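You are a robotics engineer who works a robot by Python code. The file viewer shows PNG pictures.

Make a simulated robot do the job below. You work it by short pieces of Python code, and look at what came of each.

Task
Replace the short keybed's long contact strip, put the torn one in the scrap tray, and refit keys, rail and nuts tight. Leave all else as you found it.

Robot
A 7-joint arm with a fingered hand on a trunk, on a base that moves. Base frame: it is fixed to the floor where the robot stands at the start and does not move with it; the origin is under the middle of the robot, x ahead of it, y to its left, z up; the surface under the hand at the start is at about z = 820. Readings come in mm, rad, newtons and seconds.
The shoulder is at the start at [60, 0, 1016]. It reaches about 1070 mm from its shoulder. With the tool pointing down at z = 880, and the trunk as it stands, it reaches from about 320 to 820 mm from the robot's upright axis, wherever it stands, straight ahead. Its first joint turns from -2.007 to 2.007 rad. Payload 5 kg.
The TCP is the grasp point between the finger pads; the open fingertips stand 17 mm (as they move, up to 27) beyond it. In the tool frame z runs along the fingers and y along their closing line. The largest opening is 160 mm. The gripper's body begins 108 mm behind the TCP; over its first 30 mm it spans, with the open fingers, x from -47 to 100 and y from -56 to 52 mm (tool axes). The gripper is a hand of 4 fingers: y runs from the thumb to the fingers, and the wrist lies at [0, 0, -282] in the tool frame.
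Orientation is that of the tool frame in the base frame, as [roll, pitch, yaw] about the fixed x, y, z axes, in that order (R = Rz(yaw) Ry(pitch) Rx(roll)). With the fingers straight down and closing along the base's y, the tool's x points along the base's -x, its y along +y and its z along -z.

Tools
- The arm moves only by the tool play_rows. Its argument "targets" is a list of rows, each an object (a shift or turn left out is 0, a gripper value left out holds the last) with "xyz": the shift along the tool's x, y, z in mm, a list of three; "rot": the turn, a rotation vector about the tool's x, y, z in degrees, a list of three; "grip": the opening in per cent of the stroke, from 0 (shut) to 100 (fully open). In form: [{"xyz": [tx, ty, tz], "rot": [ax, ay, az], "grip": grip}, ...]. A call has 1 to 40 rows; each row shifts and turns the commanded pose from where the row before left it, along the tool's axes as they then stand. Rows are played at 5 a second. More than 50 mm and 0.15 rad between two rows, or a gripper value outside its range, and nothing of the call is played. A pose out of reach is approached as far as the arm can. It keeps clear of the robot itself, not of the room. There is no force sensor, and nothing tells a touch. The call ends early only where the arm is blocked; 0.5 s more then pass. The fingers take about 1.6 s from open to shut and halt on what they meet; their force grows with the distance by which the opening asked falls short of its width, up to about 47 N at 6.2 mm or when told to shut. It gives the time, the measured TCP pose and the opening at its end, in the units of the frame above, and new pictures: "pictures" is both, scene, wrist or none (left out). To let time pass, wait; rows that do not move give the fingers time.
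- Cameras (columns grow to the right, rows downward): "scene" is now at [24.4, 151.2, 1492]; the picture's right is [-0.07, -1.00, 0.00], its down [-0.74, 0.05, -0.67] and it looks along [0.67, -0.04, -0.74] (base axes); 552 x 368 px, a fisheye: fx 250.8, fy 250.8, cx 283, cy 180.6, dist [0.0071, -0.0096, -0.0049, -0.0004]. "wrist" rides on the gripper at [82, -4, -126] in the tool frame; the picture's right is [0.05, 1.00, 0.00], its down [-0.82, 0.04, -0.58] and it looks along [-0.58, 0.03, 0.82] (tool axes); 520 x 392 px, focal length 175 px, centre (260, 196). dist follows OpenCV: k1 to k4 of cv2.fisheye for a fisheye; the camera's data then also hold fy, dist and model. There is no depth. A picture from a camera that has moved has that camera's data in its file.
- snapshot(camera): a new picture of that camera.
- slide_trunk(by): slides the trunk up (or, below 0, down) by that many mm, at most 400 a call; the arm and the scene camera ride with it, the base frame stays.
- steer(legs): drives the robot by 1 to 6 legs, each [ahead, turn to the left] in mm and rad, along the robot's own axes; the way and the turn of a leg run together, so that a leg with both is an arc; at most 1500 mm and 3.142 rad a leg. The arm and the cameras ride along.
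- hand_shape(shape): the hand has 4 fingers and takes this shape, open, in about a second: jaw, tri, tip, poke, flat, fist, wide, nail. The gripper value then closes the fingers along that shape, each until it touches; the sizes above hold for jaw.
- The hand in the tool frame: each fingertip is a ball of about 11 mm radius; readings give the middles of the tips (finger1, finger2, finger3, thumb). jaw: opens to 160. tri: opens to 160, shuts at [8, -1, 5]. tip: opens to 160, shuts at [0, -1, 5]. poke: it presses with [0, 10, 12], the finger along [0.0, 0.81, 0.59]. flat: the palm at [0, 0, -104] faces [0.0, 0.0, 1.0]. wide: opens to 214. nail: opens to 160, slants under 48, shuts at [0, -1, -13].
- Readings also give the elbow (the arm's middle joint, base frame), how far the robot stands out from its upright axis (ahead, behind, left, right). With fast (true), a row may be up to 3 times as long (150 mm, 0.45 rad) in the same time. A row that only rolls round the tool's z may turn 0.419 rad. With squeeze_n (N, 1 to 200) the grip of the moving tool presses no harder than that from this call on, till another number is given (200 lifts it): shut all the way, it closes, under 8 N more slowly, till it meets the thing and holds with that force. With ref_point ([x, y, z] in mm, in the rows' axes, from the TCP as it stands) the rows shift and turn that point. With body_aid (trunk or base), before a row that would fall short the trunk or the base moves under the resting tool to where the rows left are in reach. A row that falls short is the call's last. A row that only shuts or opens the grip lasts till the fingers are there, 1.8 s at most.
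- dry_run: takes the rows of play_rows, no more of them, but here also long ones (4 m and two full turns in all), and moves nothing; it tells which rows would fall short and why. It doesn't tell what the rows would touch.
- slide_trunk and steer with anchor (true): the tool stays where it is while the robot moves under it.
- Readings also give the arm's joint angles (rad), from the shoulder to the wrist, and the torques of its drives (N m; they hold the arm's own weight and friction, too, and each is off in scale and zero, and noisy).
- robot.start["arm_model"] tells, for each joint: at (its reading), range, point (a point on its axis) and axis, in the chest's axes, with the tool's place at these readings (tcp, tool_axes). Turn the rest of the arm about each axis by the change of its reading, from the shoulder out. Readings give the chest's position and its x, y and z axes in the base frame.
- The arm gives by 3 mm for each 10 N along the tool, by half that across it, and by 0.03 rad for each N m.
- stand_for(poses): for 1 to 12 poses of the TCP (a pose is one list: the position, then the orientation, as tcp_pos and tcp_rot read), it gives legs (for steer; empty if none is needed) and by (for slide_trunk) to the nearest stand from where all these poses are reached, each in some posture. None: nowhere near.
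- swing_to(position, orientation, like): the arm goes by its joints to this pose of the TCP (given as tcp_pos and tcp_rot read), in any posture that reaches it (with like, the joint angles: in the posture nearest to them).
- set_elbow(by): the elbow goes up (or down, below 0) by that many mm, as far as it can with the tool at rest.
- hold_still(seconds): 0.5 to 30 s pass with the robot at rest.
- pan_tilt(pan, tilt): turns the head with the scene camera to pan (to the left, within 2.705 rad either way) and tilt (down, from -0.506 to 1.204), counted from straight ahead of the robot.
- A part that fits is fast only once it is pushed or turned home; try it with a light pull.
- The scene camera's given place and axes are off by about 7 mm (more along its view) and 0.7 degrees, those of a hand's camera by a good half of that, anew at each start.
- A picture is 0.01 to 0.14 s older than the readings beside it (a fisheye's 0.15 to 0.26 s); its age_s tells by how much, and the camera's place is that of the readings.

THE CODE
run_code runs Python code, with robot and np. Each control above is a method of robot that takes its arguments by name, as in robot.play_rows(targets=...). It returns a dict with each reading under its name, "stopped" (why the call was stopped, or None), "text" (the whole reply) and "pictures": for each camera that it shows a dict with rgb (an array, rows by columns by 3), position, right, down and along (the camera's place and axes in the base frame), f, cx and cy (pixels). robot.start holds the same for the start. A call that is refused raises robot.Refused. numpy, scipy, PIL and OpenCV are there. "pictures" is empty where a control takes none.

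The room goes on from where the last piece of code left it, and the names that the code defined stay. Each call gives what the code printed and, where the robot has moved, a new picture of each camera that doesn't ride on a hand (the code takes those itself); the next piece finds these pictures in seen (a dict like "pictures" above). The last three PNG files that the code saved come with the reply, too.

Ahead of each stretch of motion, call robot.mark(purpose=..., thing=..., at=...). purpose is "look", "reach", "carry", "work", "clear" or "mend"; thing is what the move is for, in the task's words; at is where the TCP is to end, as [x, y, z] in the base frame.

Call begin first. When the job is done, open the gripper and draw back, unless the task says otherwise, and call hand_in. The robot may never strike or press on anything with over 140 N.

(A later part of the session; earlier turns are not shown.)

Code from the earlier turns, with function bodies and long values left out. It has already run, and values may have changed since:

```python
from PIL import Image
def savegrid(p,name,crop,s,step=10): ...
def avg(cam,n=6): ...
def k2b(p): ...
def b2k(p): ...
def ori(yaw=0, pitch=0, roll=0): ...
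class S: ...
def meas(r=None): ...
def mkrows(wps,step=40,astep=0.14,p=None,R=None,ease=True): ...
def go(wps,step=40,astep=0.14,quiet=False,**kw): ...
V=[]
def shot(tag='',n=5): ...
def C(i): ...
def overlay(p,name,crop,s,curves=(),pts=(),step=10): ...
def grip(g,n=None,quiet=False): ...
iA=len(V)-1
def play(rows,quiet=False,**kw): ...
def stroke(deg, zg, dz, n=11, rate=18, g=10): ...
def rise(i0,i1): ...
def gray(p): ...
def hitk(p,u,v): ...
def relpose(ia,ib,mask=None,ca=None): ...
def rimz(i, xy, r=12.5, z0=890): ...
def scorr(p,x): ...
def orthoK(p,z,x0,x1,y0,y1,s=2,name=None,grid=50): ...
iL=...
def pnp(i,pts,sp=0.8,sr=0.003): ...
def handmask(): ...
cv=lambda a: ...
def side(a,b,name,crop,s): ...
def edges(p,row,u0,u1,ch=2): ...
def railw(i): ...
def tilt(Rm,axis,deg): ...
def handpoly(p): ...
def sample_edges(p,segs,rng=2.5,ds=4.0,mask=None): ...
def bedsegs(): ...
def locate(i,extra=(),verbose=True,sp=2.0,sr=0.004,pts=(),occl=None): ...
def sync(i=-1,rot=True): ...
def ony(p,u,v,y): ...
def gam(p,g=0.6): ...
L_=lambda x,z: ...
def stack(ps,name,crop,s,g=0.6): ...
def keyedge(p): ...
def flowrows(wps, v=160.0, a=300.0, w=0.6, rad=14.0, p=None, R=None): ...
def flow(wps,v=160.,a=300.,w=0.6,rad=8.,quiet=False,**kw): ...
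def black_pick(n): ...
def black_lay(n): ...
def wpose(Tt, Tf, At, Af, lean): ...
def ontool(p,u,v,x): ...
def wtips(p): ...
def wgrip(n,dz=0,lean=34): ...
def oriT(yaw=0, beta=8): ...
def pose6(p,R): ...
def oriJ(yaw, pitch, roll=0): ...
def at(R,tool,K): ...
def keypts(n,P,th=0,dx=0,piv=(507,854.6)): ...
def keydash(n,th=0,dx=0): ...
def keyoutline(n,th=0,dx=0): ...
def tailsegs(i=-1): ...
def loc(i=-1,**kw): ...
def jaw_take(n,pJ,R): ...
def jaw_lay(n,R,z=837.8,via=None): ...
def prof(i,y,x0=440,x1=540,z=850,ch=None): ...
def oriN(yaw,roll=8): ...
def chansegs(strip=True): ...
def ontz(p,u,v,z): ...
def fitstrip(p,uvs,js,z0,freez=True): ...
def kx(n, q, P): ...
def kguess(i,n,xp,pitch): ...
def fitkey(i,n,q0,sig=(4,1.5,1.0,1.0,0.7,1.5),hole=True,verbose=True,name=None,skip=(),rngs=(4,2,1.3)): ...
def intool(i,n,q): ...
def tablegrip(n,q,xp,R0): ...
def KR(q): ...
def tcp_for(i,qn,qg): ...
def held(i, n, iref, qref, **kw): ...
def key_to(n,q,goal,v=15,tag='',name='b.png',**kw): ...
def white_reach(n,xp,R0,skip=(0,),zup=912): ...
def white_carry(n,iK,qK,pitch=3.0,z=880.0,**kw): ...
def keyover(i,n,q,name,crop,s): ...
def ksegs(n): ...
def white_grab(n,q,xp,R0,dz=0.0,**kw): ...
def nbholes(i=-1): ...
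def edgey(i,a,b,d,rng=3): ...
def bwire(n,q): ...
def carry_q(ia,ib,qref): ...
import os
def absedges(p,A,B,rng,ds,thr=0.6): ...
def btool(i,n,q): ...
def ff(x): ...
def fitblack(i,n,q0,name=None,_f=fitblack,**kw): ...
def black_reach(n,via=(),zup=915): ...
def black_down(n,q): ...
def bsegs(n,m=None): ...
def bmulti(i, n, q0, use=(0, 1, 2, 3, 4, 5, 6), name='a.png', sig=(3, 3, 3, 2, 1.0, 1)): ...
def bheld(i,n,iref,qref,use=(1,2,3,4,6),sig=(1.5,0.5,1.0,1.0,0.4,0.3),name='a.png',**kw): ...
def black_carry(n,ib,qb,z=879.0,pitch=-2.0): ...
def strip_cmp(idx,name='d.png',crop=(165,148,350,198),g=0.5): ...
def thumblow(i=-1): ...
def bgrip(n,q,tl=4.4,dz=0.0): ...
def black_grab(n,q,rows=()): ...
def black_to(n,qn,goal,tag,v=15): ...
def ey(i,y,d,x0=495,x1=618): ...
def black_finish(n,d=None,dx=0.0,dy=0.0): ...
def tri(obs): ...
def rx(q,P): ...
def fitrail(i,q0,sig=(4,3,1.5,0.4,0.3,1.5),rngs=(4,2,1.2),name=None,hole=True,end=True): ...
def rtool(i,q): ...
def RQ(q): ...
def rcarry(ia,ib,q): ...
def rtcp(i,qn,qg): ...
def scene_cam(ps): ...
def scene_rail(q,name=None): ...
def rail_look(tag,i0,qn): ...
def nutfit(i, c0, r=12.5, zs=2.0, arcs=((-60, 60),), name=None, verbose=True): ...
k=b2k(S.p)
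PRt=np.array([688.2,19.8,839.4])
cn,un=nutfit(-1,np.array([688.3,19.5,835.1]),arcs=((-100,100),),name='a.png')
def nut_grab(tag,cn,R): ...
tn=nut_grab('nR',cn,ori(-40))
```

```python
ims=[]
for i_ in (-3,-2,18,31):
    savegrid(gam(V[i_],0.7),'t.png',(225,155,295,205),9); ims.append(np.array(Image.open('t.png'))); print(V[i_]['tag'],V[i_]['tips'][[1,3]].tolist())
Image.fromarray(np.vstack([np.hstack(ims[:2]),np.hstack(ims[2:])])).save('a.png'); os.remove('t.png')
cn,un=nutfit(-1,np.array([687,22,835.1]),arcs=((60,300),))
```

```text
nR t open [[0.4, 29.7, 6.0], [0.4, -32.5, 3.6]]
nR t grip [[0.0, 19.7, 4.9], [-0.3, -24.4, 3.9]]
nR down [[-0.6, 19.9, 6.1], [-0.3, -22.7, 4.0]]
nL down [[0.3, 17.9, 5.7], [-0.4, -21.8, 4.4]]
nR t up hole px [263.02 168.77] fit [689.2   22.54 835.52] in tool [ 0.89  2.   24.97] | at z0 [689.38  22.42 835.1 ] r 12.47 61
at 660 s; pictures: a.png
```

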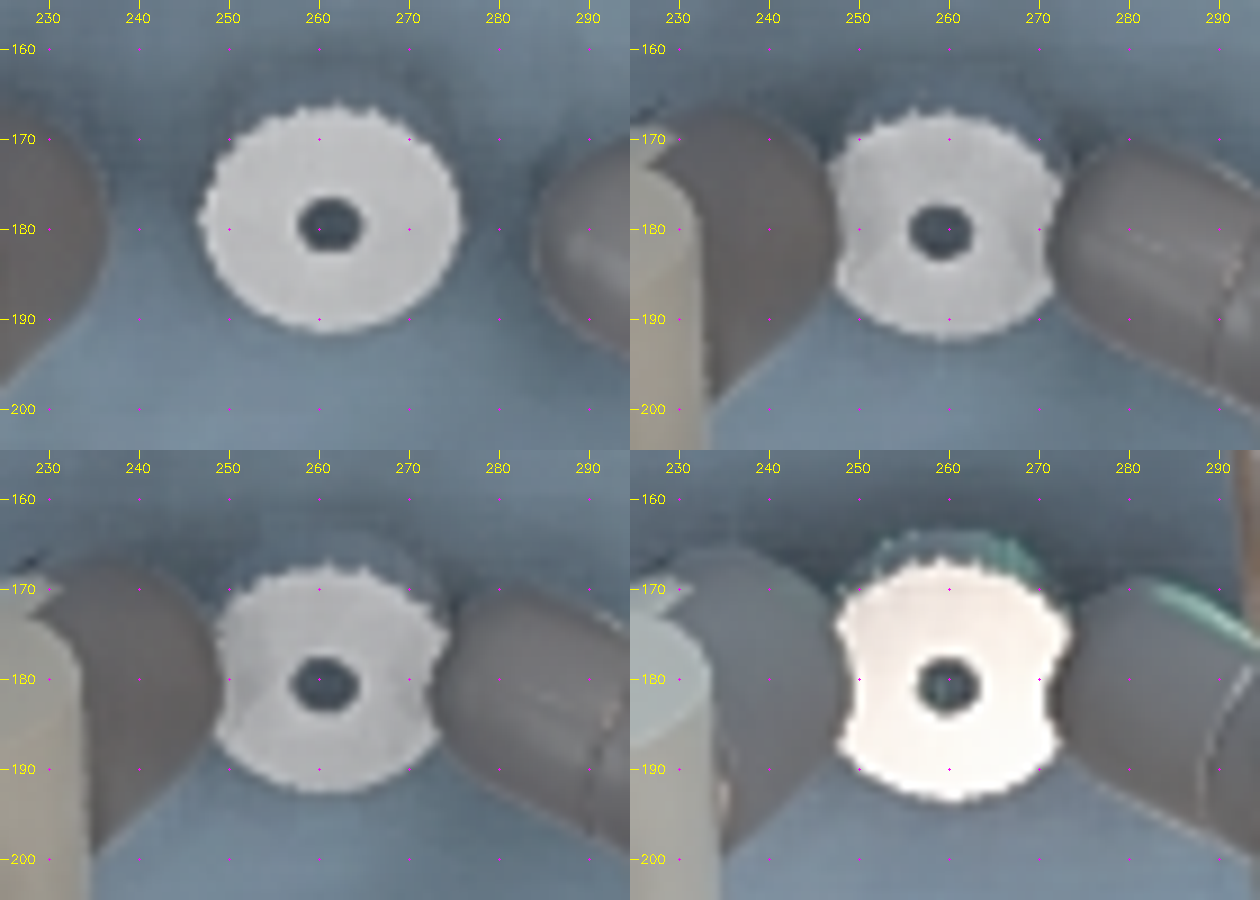

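```python
def nut_down(tag,cn,R,zt=4.2):
    sync(-1,rot=True); pt=at(R,[0,-0.6,zt],cn)
    flow([dict(p=pt+[0,0,14],R=R,g=25),dict(p=pt,v=20)],v=20,a=100)
    shot(tag+' t open',6); c1,u1=nutfit(-1,np.array(cn),arcs=((-100,100),)); print(S.last['fingertips']); return c1
def nut_close(tag,c1,rows=()):
    play(list(rows)+[{'grip':8}]+[{}]*5,squeeze_n=13); print(S.last['fingertips'])
    shot(tag+' t grip',5); c2,u2=nutfit(-1,c1,arcs=((-40,40),(140,220)),zs=0.7)
    k=b2k(S.p); go([dict(p=k+[0,0,4],step=1.0),dict(p=k+[0,0,10],step=2.0)])
    shot(tag+' t up',6); c3,u3=nutfit(-1,c2+b2k(C(-1)['tp']-C(-2)['tp']),arcs=((-40,40),(140,220)),zs=1.0); print(S.last['fingertips'])
    side(gam(V[-2],0.7),gam(V[-1],0.7),'a.png',(225,150,295,205),9)
    p=C(-1); return p['tR'].T@(k2b(c3)-p['tp'])
robot.mark(purpose='mend',thing='right nut',at=list(k2b([689.2,22.5,839.7])))
c1=nut_down('nR',cn,ori(-40),zt=3.6)
```

```text
t 661.4 K [689.7  23.5 839.1] err [ 0.2  0.5 -0. ] rot err [0.37 0.21 0.08] w 39.9 stop None q [0.278, 1.134, 1.3, 1.414, -1.59, 1.674, -0.696]
nR t open hole px [260.59 180.55] fit [689.42  23.34 835.3 ] in tool [ 0.1  -0.35  3.8 ] | at z0 [689.32  23.41 835.52] r 12.47 51
[[30.0, 122.8, -15.3], [-0.9, 29.3, 6.7], [-30.5, 124.9, -14.9], [0.6, -33.3, 4.0]]
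at 661 s; pictures: scene
```

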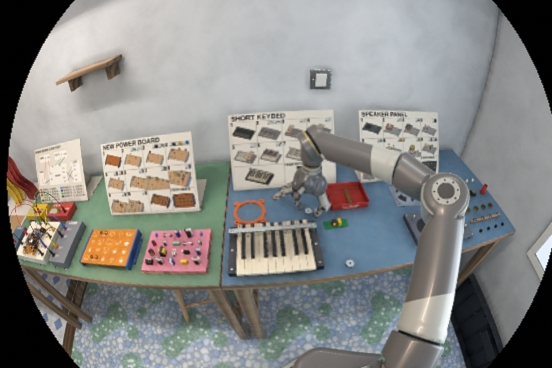

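```python
robot.mark(purpose='carry',thing='right nut',at=list(k2b([592.9,24.5,897])))
tn=nut_close('nR',c1); print(tn)
```

```text
t 663.7 K [689.3  23.  840.2] err [-0.2  0.   1.1] rot err [0.37 0.21 0.08] w 21.1 stop None q [0.278, 1.133, 1.3, 1.414, -1.59, 1.676, -0.696]
[[30.1, 99.7, 1.9], [0.1, 17.5, 5.1], [-29.3, 95.0, 3.8], [-0.2, -22.1, 3.0]]
nR t grip hole px [258.5  180.97] fit [688.81  20.71 835.22] in tool [-1.1  -2.13  4.96] | at z0 [688.77  20.74 835.3 ] r 12.5 42
t 665.6 K [689.2  22.  849.7] err [-0.4 -1.   0.6] rot err [0.37 0.21 0.08] w 10.5 stop None q [0.279, 1.117, 1.304, 1.408, -1.58, 1.686, -0.709]
nR t up hole px [258.19 180.57] fit [695.88  13.67 827.82] in tool [-10.64  -2.17  21.8 ] | at z0 [688.16  19.74 844.72] r 11.08 15
[[30.2, 94.9, 3.8], [0.1, 10.8, 4.3], [-29.8, 96.8, 4.6], [0.3, -17.1, 2.7]]
[-10.64  -2.17  21.8 ]
at 666 s; pictures: scene, a.png
```

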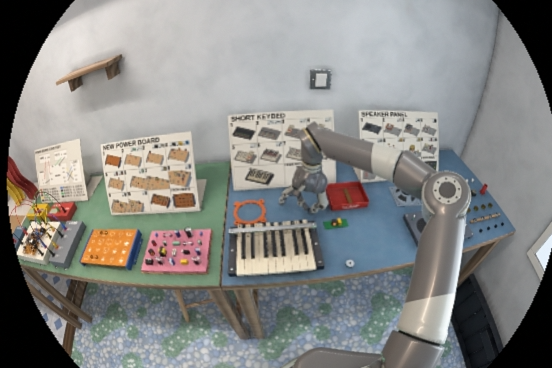

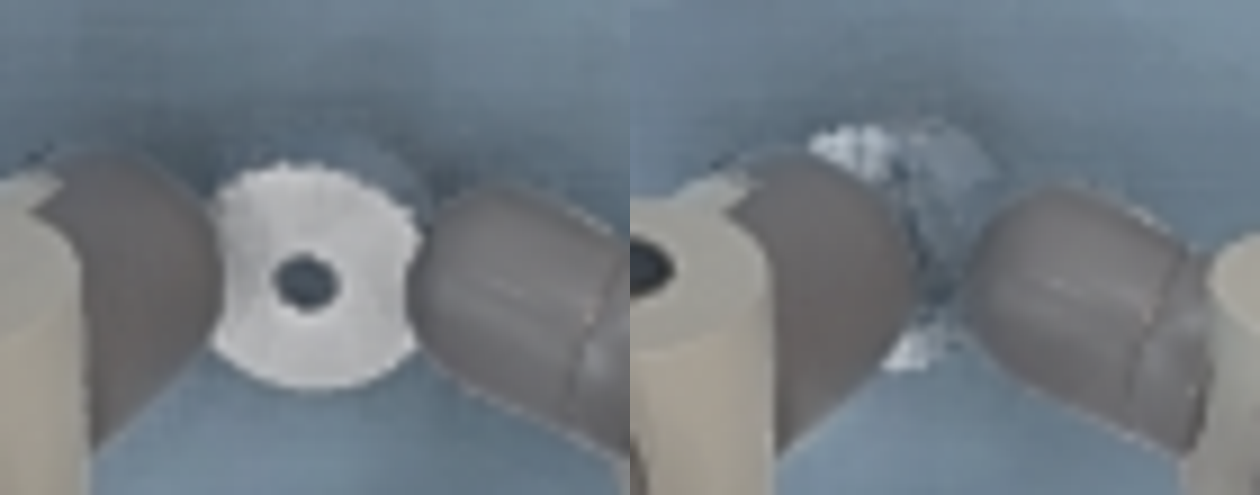

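```python
pp=avg('wrist',16); savegrid(gam(pp,0.9),'a.png',(230,150,290,205),16,5)
ps=avg('scene',16); savegrid(ps,'b.png',(285,180,335,225),18,5)
print(S.last['fingertips'],S.last['width'],b2k(meas()[0]))
```

```text
[[30.2, 94.9, 3.8], [0.1, 10.8, 4.3], [-29.8, 96.8, 4.6], [0.3, -17.1, 2.7]] 10.5 [689.19  22.01 849.7 ]
at 666 s; pictures: a.png, b.png
```

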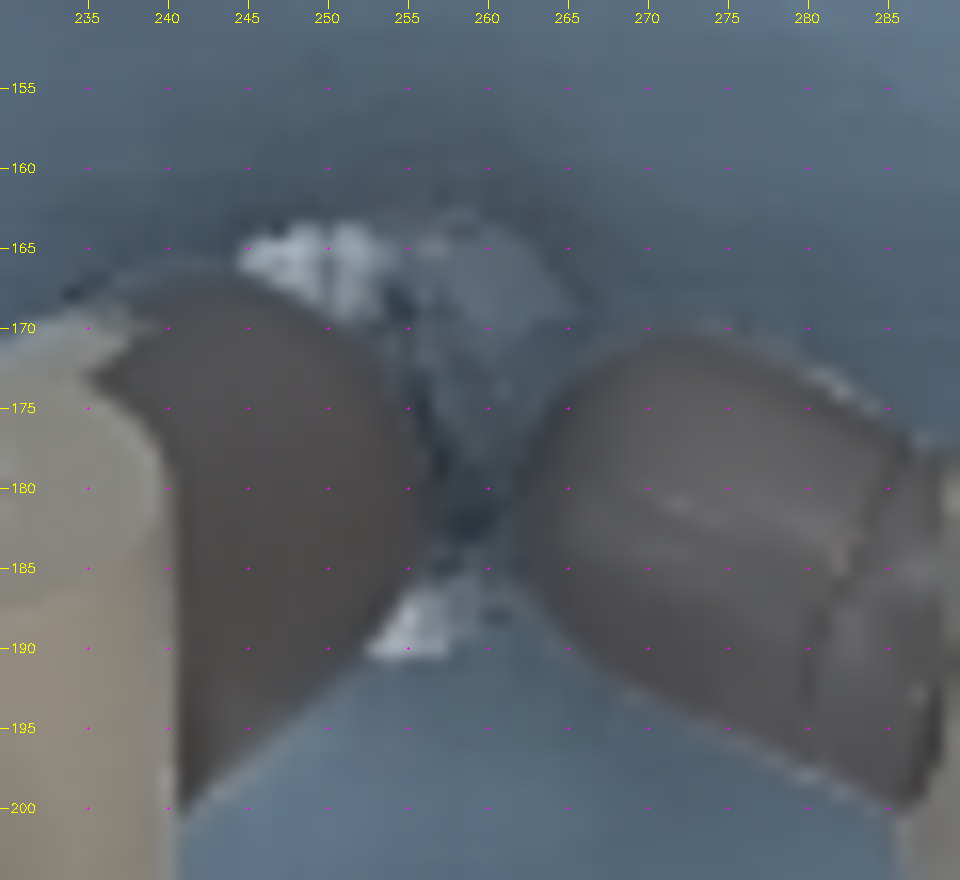

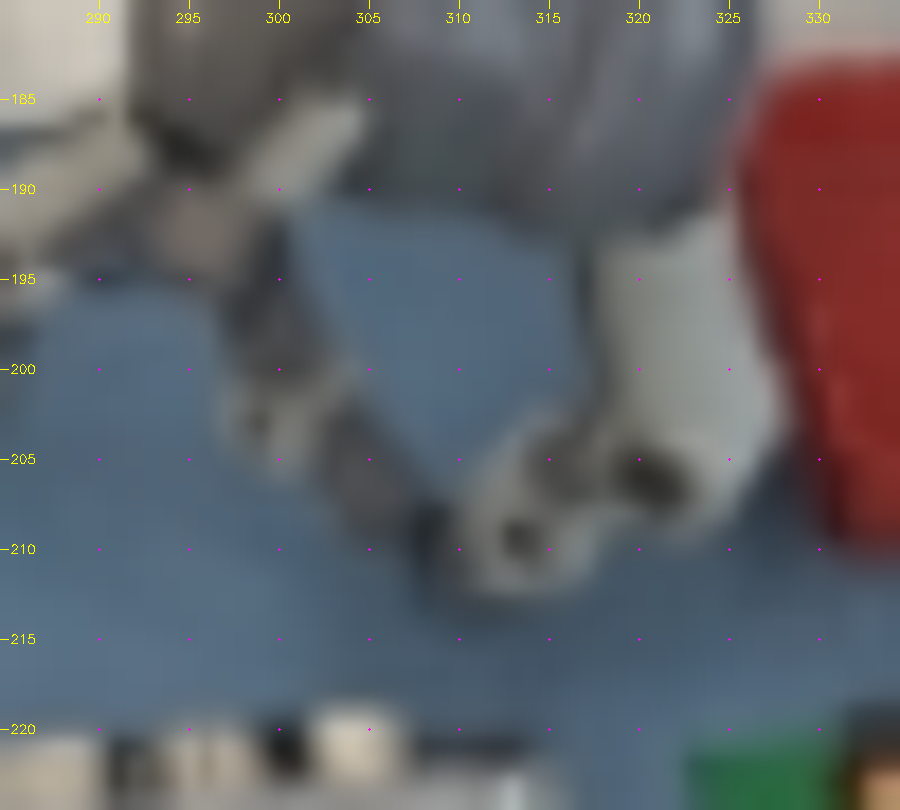

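```python
p=dict(C(-1)); p['rgb']=pp['rgb']; ims=[]
for th in (40,50,60,72):
    t=np.radians(th); a=np.array([0,np.cos(t),-np.sin(t)]); n_=np.array([0,-np.sin(t),-np.cos(t)]); ex=np.array([1.,0,0])
    yp=-2.0-(25*np.cos(t)-13.3*np.sin(t)); piv=np.array([-0.5,yp,27.9]); cb=piv+12.5*a; ct=cb+13.3*n_
    ang=np.linspace(0,2*np.pi,60)[:,None]; K=lambda c:b2k(p['tp']+(c+12.5*(np.cos(ang)*a+np.sin(ang)*ex))@p['tR'].T)
    overlay(gam(p,0.9),'t.png',(230,150,285,200),11,curves=[K(ct),K(cb)]); ims.append(np.array(Image.open('t.png')))
Image.fromarray(np.vstack([np.hstack(ims[:2]),np.hstack(ims[2:])])).save('a.png'); os.remove('t.png')
```

```text
at 666 s; pictures: a.png
```

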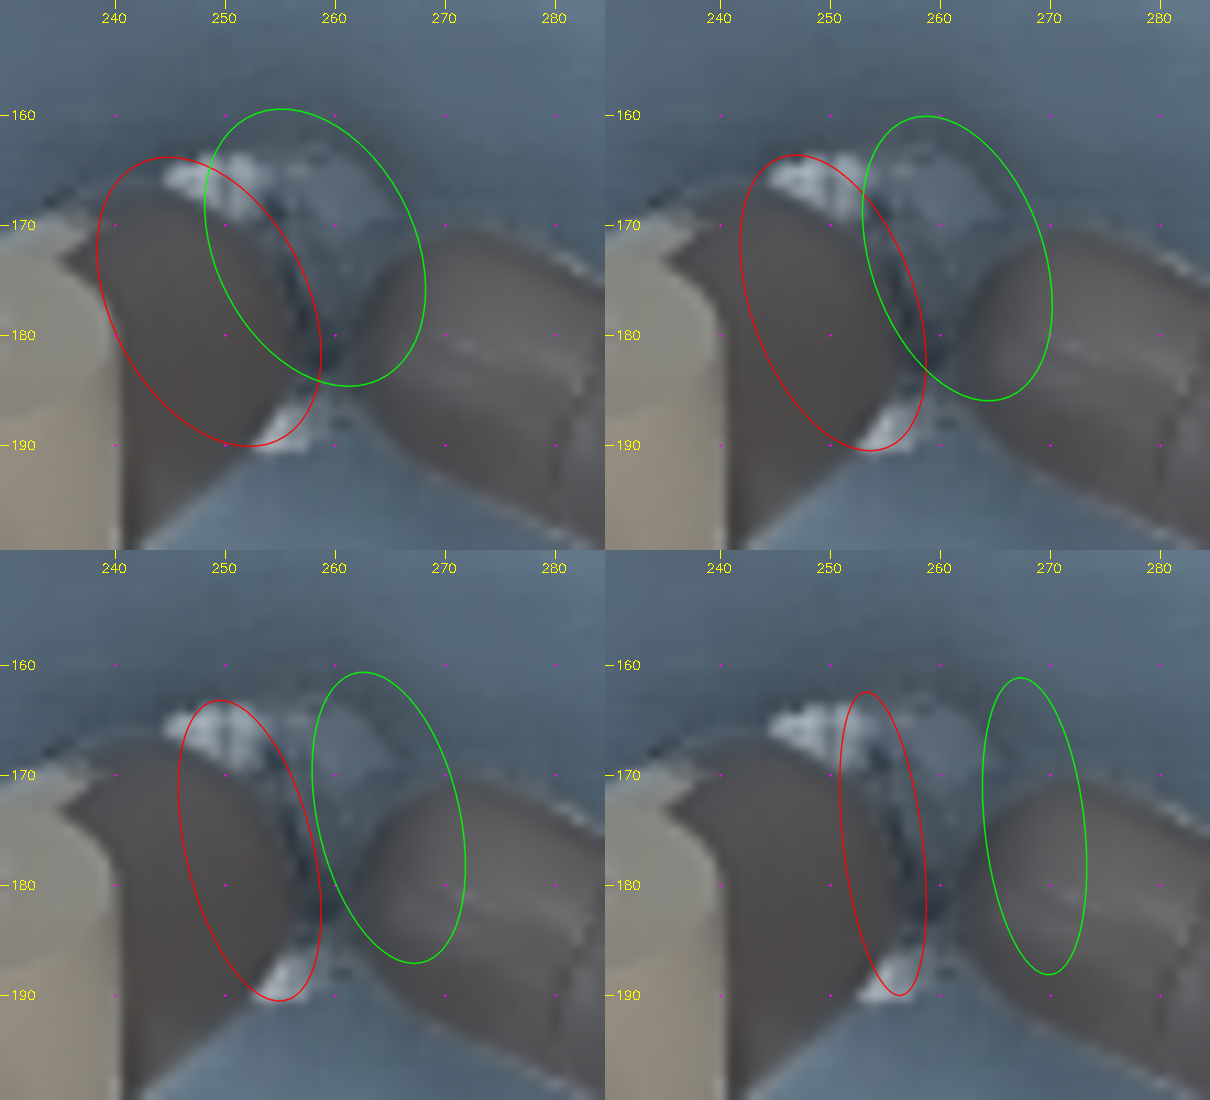

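```python
robot.mark(purpose='mend',thing='right nut',at=list(k2b([690,24,844.5])))
play([{'xyz':[0,0,1.3]},{'xyz':[0,0,1.3]},{'xyz':[0,0.7,1.2]},{'xyz':[0,1.2,0.8]},{'xyz':[0,1.2,0.4]}]); print(S.last['fingertips'])
shot('nR tilt down',8)
grip(34); play([{},{}])
shot('nR tilt rel',12)
side(gam(V[-2],0.9),gam(V[-1],0.9),'a.png',(230,150,290,205),11); savegrid(gam(V[-1],0.9),'b.png',(235,152,295,202),18,5)
```

```text
t 667.1 K [691.2  26.2 846.2] err [-0.3  0.8  2.1] rot err [-0.01  0.31  0.08] w 13.5 stop None q [0.269, 1.121, 1.297, 1.403, -1.58, 1.684, -0.705]
[[29.9, 122.7, -12.9], [-0.3, 16.1, 6.5], [-30.1, 125.3, -14.4], [-1.0, -20.2, 4.6]]
t 668.6 K [691.9  24.3 844.8] err [ 0.4 -1.1  0.7] rot err [0.22 0.12 0.03] w 55.0 stop None q [0.269, 1.124, 1.297, 1.403, -1.581, 1.679, -0.703]
   tips [0.8, 38.5, 6.1] [0.2, -40.4, 4.2] tq [-1.22, -28.93, 8.25, -2.99, 0.07, -0.24, 0.21]
t 669.1 K [691.9  24.2 844.8] err [ 0.3 -1.2  0.7] rot err [0.22 0.12 0.03] w 54.5 stop None q [0.269, 1.124, 1.297, 1.403, -1.581, 1.679, -0.703]
at 669 s; pictures: scene, a.png, b.png
```

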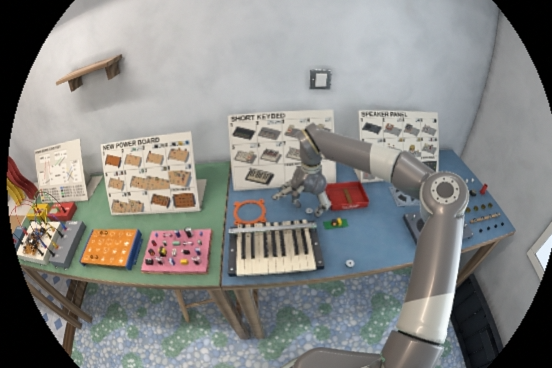

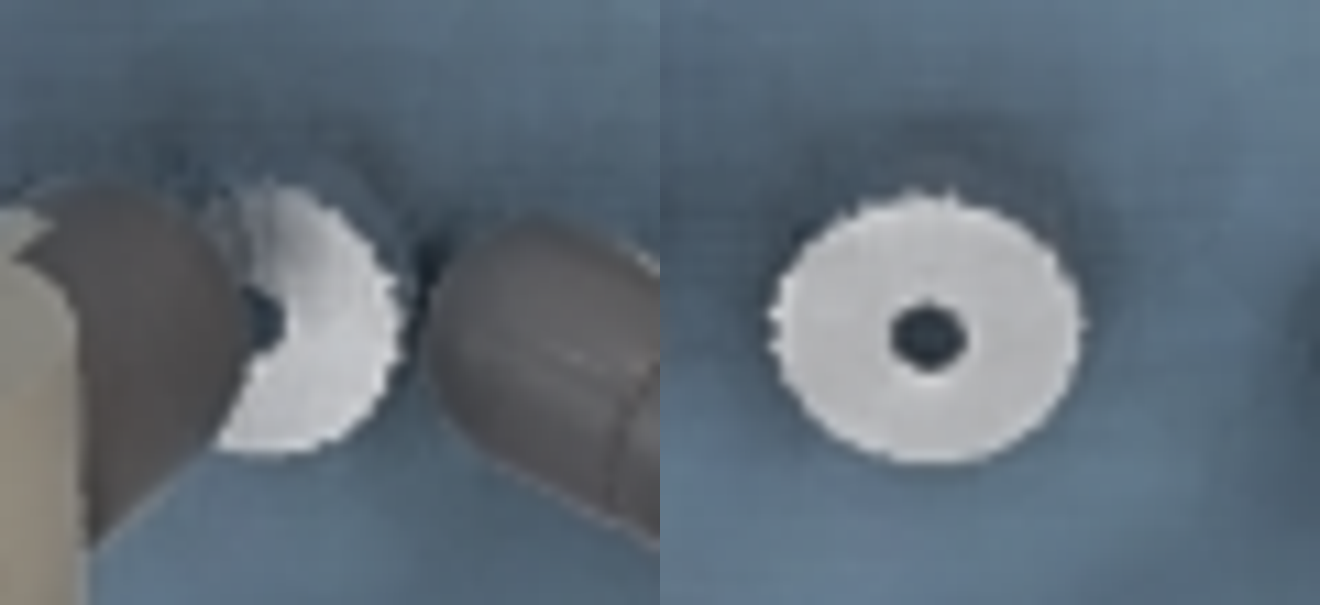

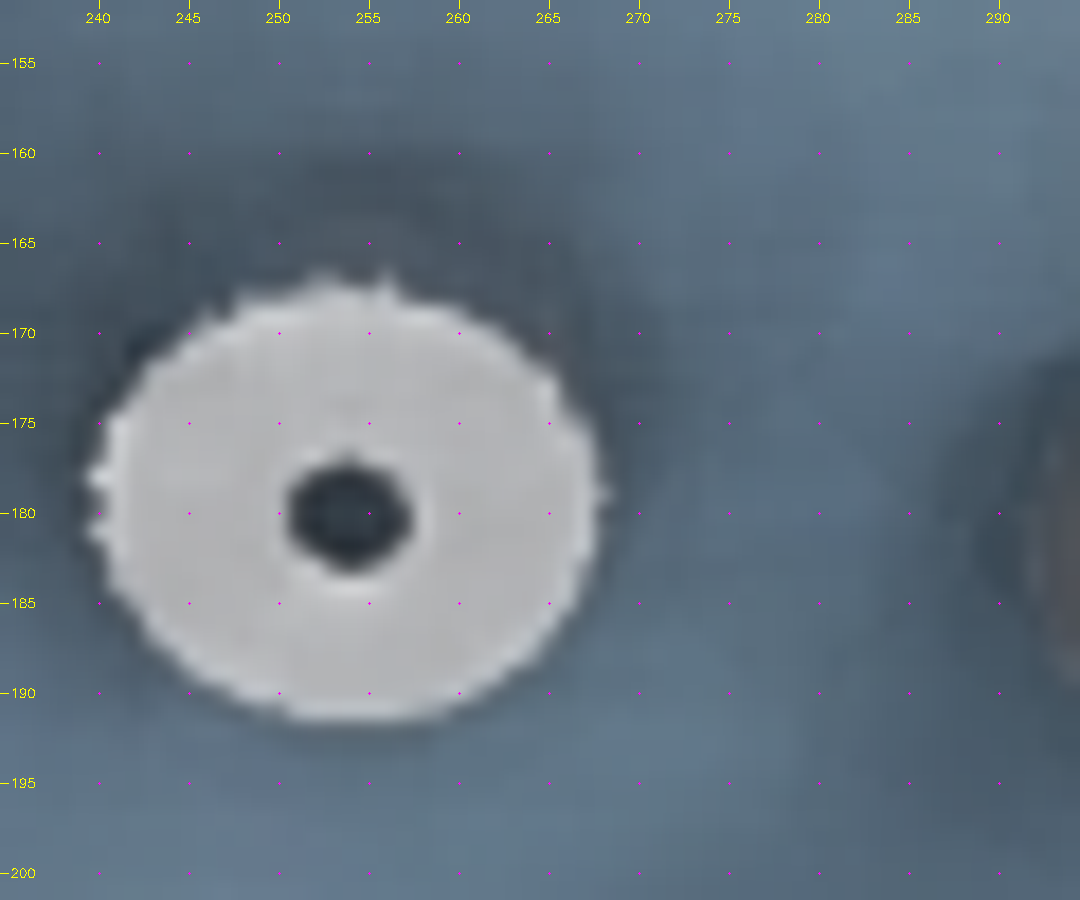

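```python
import inspect
print(S.p,S.R, getattr(S,'g',None))
print(meas())
```

```text
[641.19 260.38 844.13] [[-0.94  0.34  0.  ]
 [ 0.34  0.94 -0.  ]
 [-0.   -0.   -1.  ]] None
(array([641.9, 259.4, 844.8]), array([[-0.94,  0.34, -0.  ],
       [ 0.34,  0.94,  0.  ],
       [ 0.  ,  0.  , -1.  ]]))
at 669 s; pictures: none, as the robot has not moved
```

```python
c,u=nutfit(-1,np.array([691,17.5,835.1]),arcs=((-100,100),),name='nf.png')
from PIL import Image
Image.fromarray(np.clip(V[-1]['rgb'],0,255).astype(np.uint8)).resize((1040,784),Image.LANCZOS).save('w.png')
for i,v in enumerate(V):
    t=v['tips']; 
    print(i,v['tag'],b2k(v['tp']).round(1), (v['tR'].T@(t[1]-v['tp'])).round(1) if np.abs(t).max()>200 else t[1], (v['tR'].T@(t[3]-v['tp'])).round(1) if np.abs(t).max()>200 else t[3])
print(S.last['text'])
```

```text
.2 -13.8 -12.8]
128 strip up7 [503.9 154.9 856.7] [  0.3  10.  -10.8] [  0.2 -13.8 -12.8]
129 strip up [510.2 152.  898.8] [  0.3  10.  -10.8] [  0.2 -13.8 -12.8]
130 over tray [ 756.4 -141.4  875.5] [  0.5   4.7 -15.1] [  0.5 -11.8 -14.3]
131 old pre [658.6 -18.1 858.7] [ 0.1 22.9  6.1] [ -0.5 -27.9   4.6]
132 old open [662.7 -15.3 841.1] [-0.2 21.5  6.8] [ -0.7 -22.4   3.7]
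133 old grip [663.  -15.5 841.4] [ 0.6 15.1  7.3] [  0.7 -18.    4.2]
134 old up [663.  -16.3 849. ] [0.2 9.3 7.3] [ -0.1 -13.1   4.1]
135 old open [662.5 -14.9 840.8] [ 0.2 21.4  7. ] [ -0.2 -23.4   3.3]
136 old pre [663.3 -17.9 844.1] [ -0.2  20.4 -11.9] [  0.2 -21.8 -13.1]
137 old open [660.8 -14.9 825.9] [ -0.2  20.4 -11.9] [  0.2 -21.8 -13.1]
138 old grip [660.5 -15.3 825.2] [  0.   13.8 -12.2] [ -0.6 -18.1 -13.3]
139 old up [661.2 -13.8 836.4] [  0.   13.8 -12.2] [ -0.6 -18.1 -13.3]
140 over tray2 [ 749.  -145.5  861.9] [  0.   13.8 -12.2] [ -0.6 -18.1 -13.3]
141 old rel [ 749.2 -145.7  829.4] [  0.1  18.8 -12.1] [  0.1 -21.9 -13.5]
142 new pre [515.8 -74.5 840.6] [  0.1  18.8 -12.1] [  0.1 -21.9 -13.5]
143 new open [515.9 -74.1 821.7] [  0.1  18.8 -12.1] [  0.1 -21.9 -13.5]
144 new up [515.8 -74.7 836.6] [ -0.2  14.1 -11.5] [ -0.2 -17.8 -14.2]
145 new hover [505.8 155.  874.1] [  0.2  14.2 -10.2] [ -0.2 -17.8 -14.2]
146 new low [504.5 154.7 856.1] [  0.2  14.2 -10.2] [ -0.2 -17.8 -14.2]
147 new down [504.7 154.7 850.2] [  0.2  14.2 -10.2] [ -0.2 -17.8 -14.2]
148 new rel [504.7 154.8 850.3] [  0.   17.7 -11.9] [  0.2 -21.4 -13.7]
149 new press [504.3 156.8 851.5] [  0.4   6.8 -12.2] [  0.5 -11.1 -14.2]
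150 new press2 [504.6 156.8 851.1] [  0.4   6.8 -12.2] [  0.5 -11.1 -14.2]
151 strip in [502.2 153.6 910.9] [  0.4   6.8 -12.2] [  0.5 -11.1 -14.2]
152 G t pre [ 555.5 -132.9  854.4] [ 1.  20.7  5.5] [  0.5 -22.9   4.1]
153 G t grip [ 556.  -131.5  839.9] [ 0.  14.   6.3] [ -0.6 -16.    3.2]
154 G t up [ 555.6 -130.3  854.2] [ 0.  14.   6.3] [ -0.6 -16.    3.2]
155 G hover [560.3 170.7 895.7] [ 0.1 13.1  5.7] [ -0.6 -16.    3.2]
156 G tip [561.2 168.3 892.6] [ 0.1 13.1  5.7] [ -0.6 -16.    3.2]
157 G on pin [561.  167.3 883.7] [ 0.1 13.1  5.7] [ -0.6 -16.    3.2]
158 G seat [560.8 169.  873.2] [ 0.1 13.1  5.7] [ -0.6 -16.    3.2]
159 G fitted [560.9 168.9 873.1] [-0.5 21.4  5.6] [  0.7 -23.    4.5]
160 A t pre [ 643.4 -301.2  849.7] [-0.5 21.4  5.6] [  0.7 -23.    4.5]
161 A t grip [ 643.5 -302.4  840.4] [-0.4 11.3  6.1] [ -0.9 -18.8   5.2]
162 A t up [ 643.8 -300.8  850.6] [-0.4 11.3  6.1] [ -0.9 -18.8   5.2]
163 A hover [587.8 145.8 897.1] [-0.4 11.3  6.1] [ -0.9 -18.8   5.2]
164 A align [590.6 145.6 894.5] [-0.4 11.3  6.1] [ -0.9 -18.8   5.2]
165 A tip [587.  144.4 891.9] [-0.4 11.3  6.1] [ -0.9 -18.8   5.2]
166 A on pin [587.  146.2 886.7] [-0.4 11.3  6.1] [ -0.9 -18.8   5.2]
167 A fitted [586.5 145.9 886.9] [-0.5 18.3  6.6] [  0.2 -20.9   3.6]
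168 B t pre [ 584.7 -175.7  854.6] [ 0.3 21.5  6.6] [  0.4 -23.5   4.2]
169 B t grip [ 584.5 -176.2  838.9] [-0.5 13.8  6.2] [  0.4 -15.6   4.1]
170 B t up [ 585.  -176.9  852.9] [-0.5 13.8  6.2] [  0.4 -15.6   4.1]
171 B hover [592.7 118.  899.1] [-0.5 13.8  6.2] [  0.4 -15.6   4.1]
172 B align [588.  117.1 893.7] [-0.5 13.8  6.2] [  0.4 -15.6   4.1]
173 B tip [587.1 118.4 889.3] [-0.5 13.8  6.2] [  0.4 -15.6   4.1]
174 B on pin [588.5 116.7 886.9] [-0.5 13.8  6.2] [  0.4 -15.6   4.1]
175 B fitted [588.8 118.4 884.3] [ 0.  15.9  6.1] [ -0.1 -19.2   3.1]
176 F t pre [ 582.1 -222.   858. ] [-0.6 20.6  6.8] [  0.1 -23.1   4. ]
177 F t grip [ 580.8 -222.2  840.8] [ 0.  12.5  7.1] [ -0.7 -16.4   4.3]
178 F t up [ 581.5 -222.5  854.3] [ 0.  12.5  7.1] [ -0.7 -16.4   4.3]
179 F hover [591.5 195.5 897.9] [ 0.  12.5  7.1] [ -0.7 -16.4   4.3]
180 F align [587.1 194.1 894.4] [ 0.  12.5  7.1] [ -0.7 -16.4   4.3]
181 F align2 [588.6 194.  895.3] [ 0.  12.5  7.1] [ -0.7 -16.4   4.3]
182 F tip [588.6 195.  889.7] [ 0.3 11.6  7.9] [ 0.8 -6.6  1.1]
183 F fitted [592.5 191.  923.1] [-0.3 28.   6.5] [  0.1 -30.4   4.4]
184 F# t pre [725.4  56.  857.5] [-0.5 82.   6.8] [ -0.6 -83.9   4.2]
185 F# t open [726.2  53.8 840.4] [-0.5 82.   6.8] [ -0.6 -83.9   4.2]
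186 F# t grip [726.9  55.1 839.8] [-0.2 73.4  6.9] [  0.4 -76.2   5.2]
187 F# t up [727.   57.  863.7] [ 0.2 70.4  7.8] [  0.3 -74.3   5.9]
188 F# t up2 [727.   56.9 863.5] [ 0.2 70.4  7.8] [  0.3 -74.3   5.9]
189 F# hover [560.8 180.8 903.1] [-0.3 68.6  8.1] [  0.3 -74.3   5.9]
190 F# tip [560.8 181.4 899.7] [-0.3 68.6  8.1] [ -0.1 -73.8   6. ]
191 F# in [560.6 182.9 887.7] [-0.3 68.6  8.1] [  0.4 -73.2   6. ]
192 F# fitted [561.1 182.  880.7] [ 0.5 79.8  7.4] [  0.2 -81.5   5.7]
193 G# t pre [756.6  56.1 861.7] [-0.3 82.2  6.1] [ -0.4 -83.8   3.9]
194 G# t open [754.9  60.7 843.3] [-0.3 82.2  6.1] [ -0.4 -83.8   3.9]
195 G# t grip [755.   60.8 843. ] [ 0.1 69.2  7.2] [ -0.5 -77.2   4.2]
196 G# t up [755.3  61.8 869.5] [ 0.1 69.2  7.2] [ -0.5 -77.2   4.2]
197 G# hover [562.3 153.3 901.8] [ 0.1 69.2  7.2] [ -0.5 -77.2   4.2]
198 G# tip [561.9 155.8 898.6] [ 0.1 69.2  7.2] [ -0.5 -77.2   4.2]
199 G# in [562.1 155.3 887.8] [ 0.1 69.2  7.2] [ -0.5 -77.2   4.2]
200 G# in2 [561.2 156.4 888.2] [ 0.  68.2  5.8] [  0.2 -78.3   3.9]
201 G# back [561.9 154.4 890.8] [ 0.5 68.4  7.2] [ -0.5 -76.9   4.3]
202 G# in3 [562.  155.5 886.8] [ 0.5 68.4  7.2] [ -0.5 -76.9   4.3]
203 G# fitted [563.6 156.2 878.9] [ 0.4 81.2  5.8] [  0.7 -81.4   4.4]
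204 A# t pre [784.6  57.2 862.3] [-0.3 81.7  7.1] [ -0.1 -84.9   5.4]
205 A# t open [786.9  59.  843.3] [-0.3 81.7  7.1] [ -0.1 -84.9   5.4]
206 A# t grip [786.9  59.  843.5] [-0.4 71.4  7.7] [ -0.2 -75.1   4.4]
207 A# t up [786.4  58.6 871.7] [-0.4 71.4  7.7] [ -0.2 -75.1   4.4]
208 A# hover [560.8 128.4 897.9] [-0.5 72.5  6.9] [ -0.9 -73.9   4.6]
209 A# pin [558.2 127.5 891.7] [-0.5 72.5  6.9] [ -0.9 -73.9   4.6]
210 A# in [559.7 128.7 887.2] [-0.5 72.5  6.9] [ -0.9 -73.9   4.6]
211 A# fitted [559.1 128.  880.9] [ 0.9 80.7  6.8] [  0.4 -83.    4.5]
212 rail pre [ 592.5 -261.8  841.5] [ -0.3  22.1 -11.9] [  0.8 -25.3 -14.7]
213 rail t open [ 596.2 -260.9  823.6] [ -0.3  22.1 -11.9] [  0.8 -25.3 -14.7]
214 rail t grip [ 596.3 -261.8  826.3] [ -0.4  12.  -11.3] [  0.  -18.1 -14.3]
215 rail t up [ 594.2 -259.6  845.2] [ -0.4  12.  -11.3] [  0.  -17.9 -13.3]
216 rail hover [597.7 151.2 887.5] [-0.2 14.3 -9.9] [ -0.1 -17.  -12.5]
217 rail align [595.7 153.1 885.9] [-0.2 14.3 -9.9] [ -0.1 -17.  -12.5]
218 rail on [593.9 153.1 884.7] [-0.2 14.3 -9.9] [  0.  -17.2 -14. ]
219 rail slide [594.2 154.8 885.5] [-0.2 14.3 -9.9] [  0.5 -18.1 -13.8]
220 rail on2 [594.7 155.9 880.3] [-0.2 14.3 -9.9] [  0.5 -18.1 -13.8]
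221 rail fitted [594.4 156.4 878.2] [ -0.2  21.3 -10.8] [ -0.2 -25.7 -13.6]
222 nR t pre [687.   19.  857.7] [ 0.4 29.7  6. ] [  0.4 -32.5   3.6]
223 nR t open [686.8  21.7 841.1] [ 0.4 29.7  6. ] [  0.4 -32.5   3.6]
224 nR t grip [687.1  20.4 838.5] [ 0.  19.7  4.9] [ -0.3 -24.4   3.9]
225 nR t up [688.5  20.6 860.5] [-0.5 18.2  6.1] [ -0.4 -19.8   4. ]
226 nR t open [689.7  23.5 839.1] [-0.9 29.3  6.7] [  0.6 -33.3   4. ]
227 nR t grip [689.3  23.  840.2] [ 0.1 17.5  5.1] [ -0.2 -22.1   3. ]
228 nR t up [689.2  22.  849.7] [ 0.1 10.8  4.3] [  0.3 -17.1   2.7]
229 nR tilt down [691.2  26.2 846.2] [-0.3 16.1  6.5] [ -1.  -20.2   4.6]
230 nR tilt rel [691.9  24.2 844.8] [ 0.8 38.5  6.1] [  0.2 -40.4   4.2]
time: 669.1
tcp_pos: [641.9, 259.4, 844.8]
tcp_rot: [3.14, -0.004, 2.793]
width: 54.5
shape: tip
fingertips: [[29.9, 122.7, -12.9], [0.8, 38.5, 6.1], [-30.1, 125.3, -14.4], [0.2, -40.4, 4.2]]
joint angles: [0.269, 1.124, 1.297, 1.403, -1.581, 1.679, -0.703]
joint torques: [-0.75, -29.49, 7.28, -2.91, 0.11, -0.25, 0.21]
elbow: [408.8, -57.9, 1173.9]
joints allow a turn about the tool's z of: [3.665, -2.269]
trunk travel left (down, up): [-625.0, 365.0]
robot x, y, heading: [2.3, 0.9, 0.002]
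stands out: [727.0, 302.0, 404.0, 345.0]
chest position: [-0.4, 0.9, 1016.6]
chest axes: [[1.0, 0.0, -0.0001], [0.0, 1.0, -0.0001], [0.0001, 0.0001, 1.0]]
head pan, tilt: [0.25, 0.7]
at 669 s; pictures: nf.png, w.png
```

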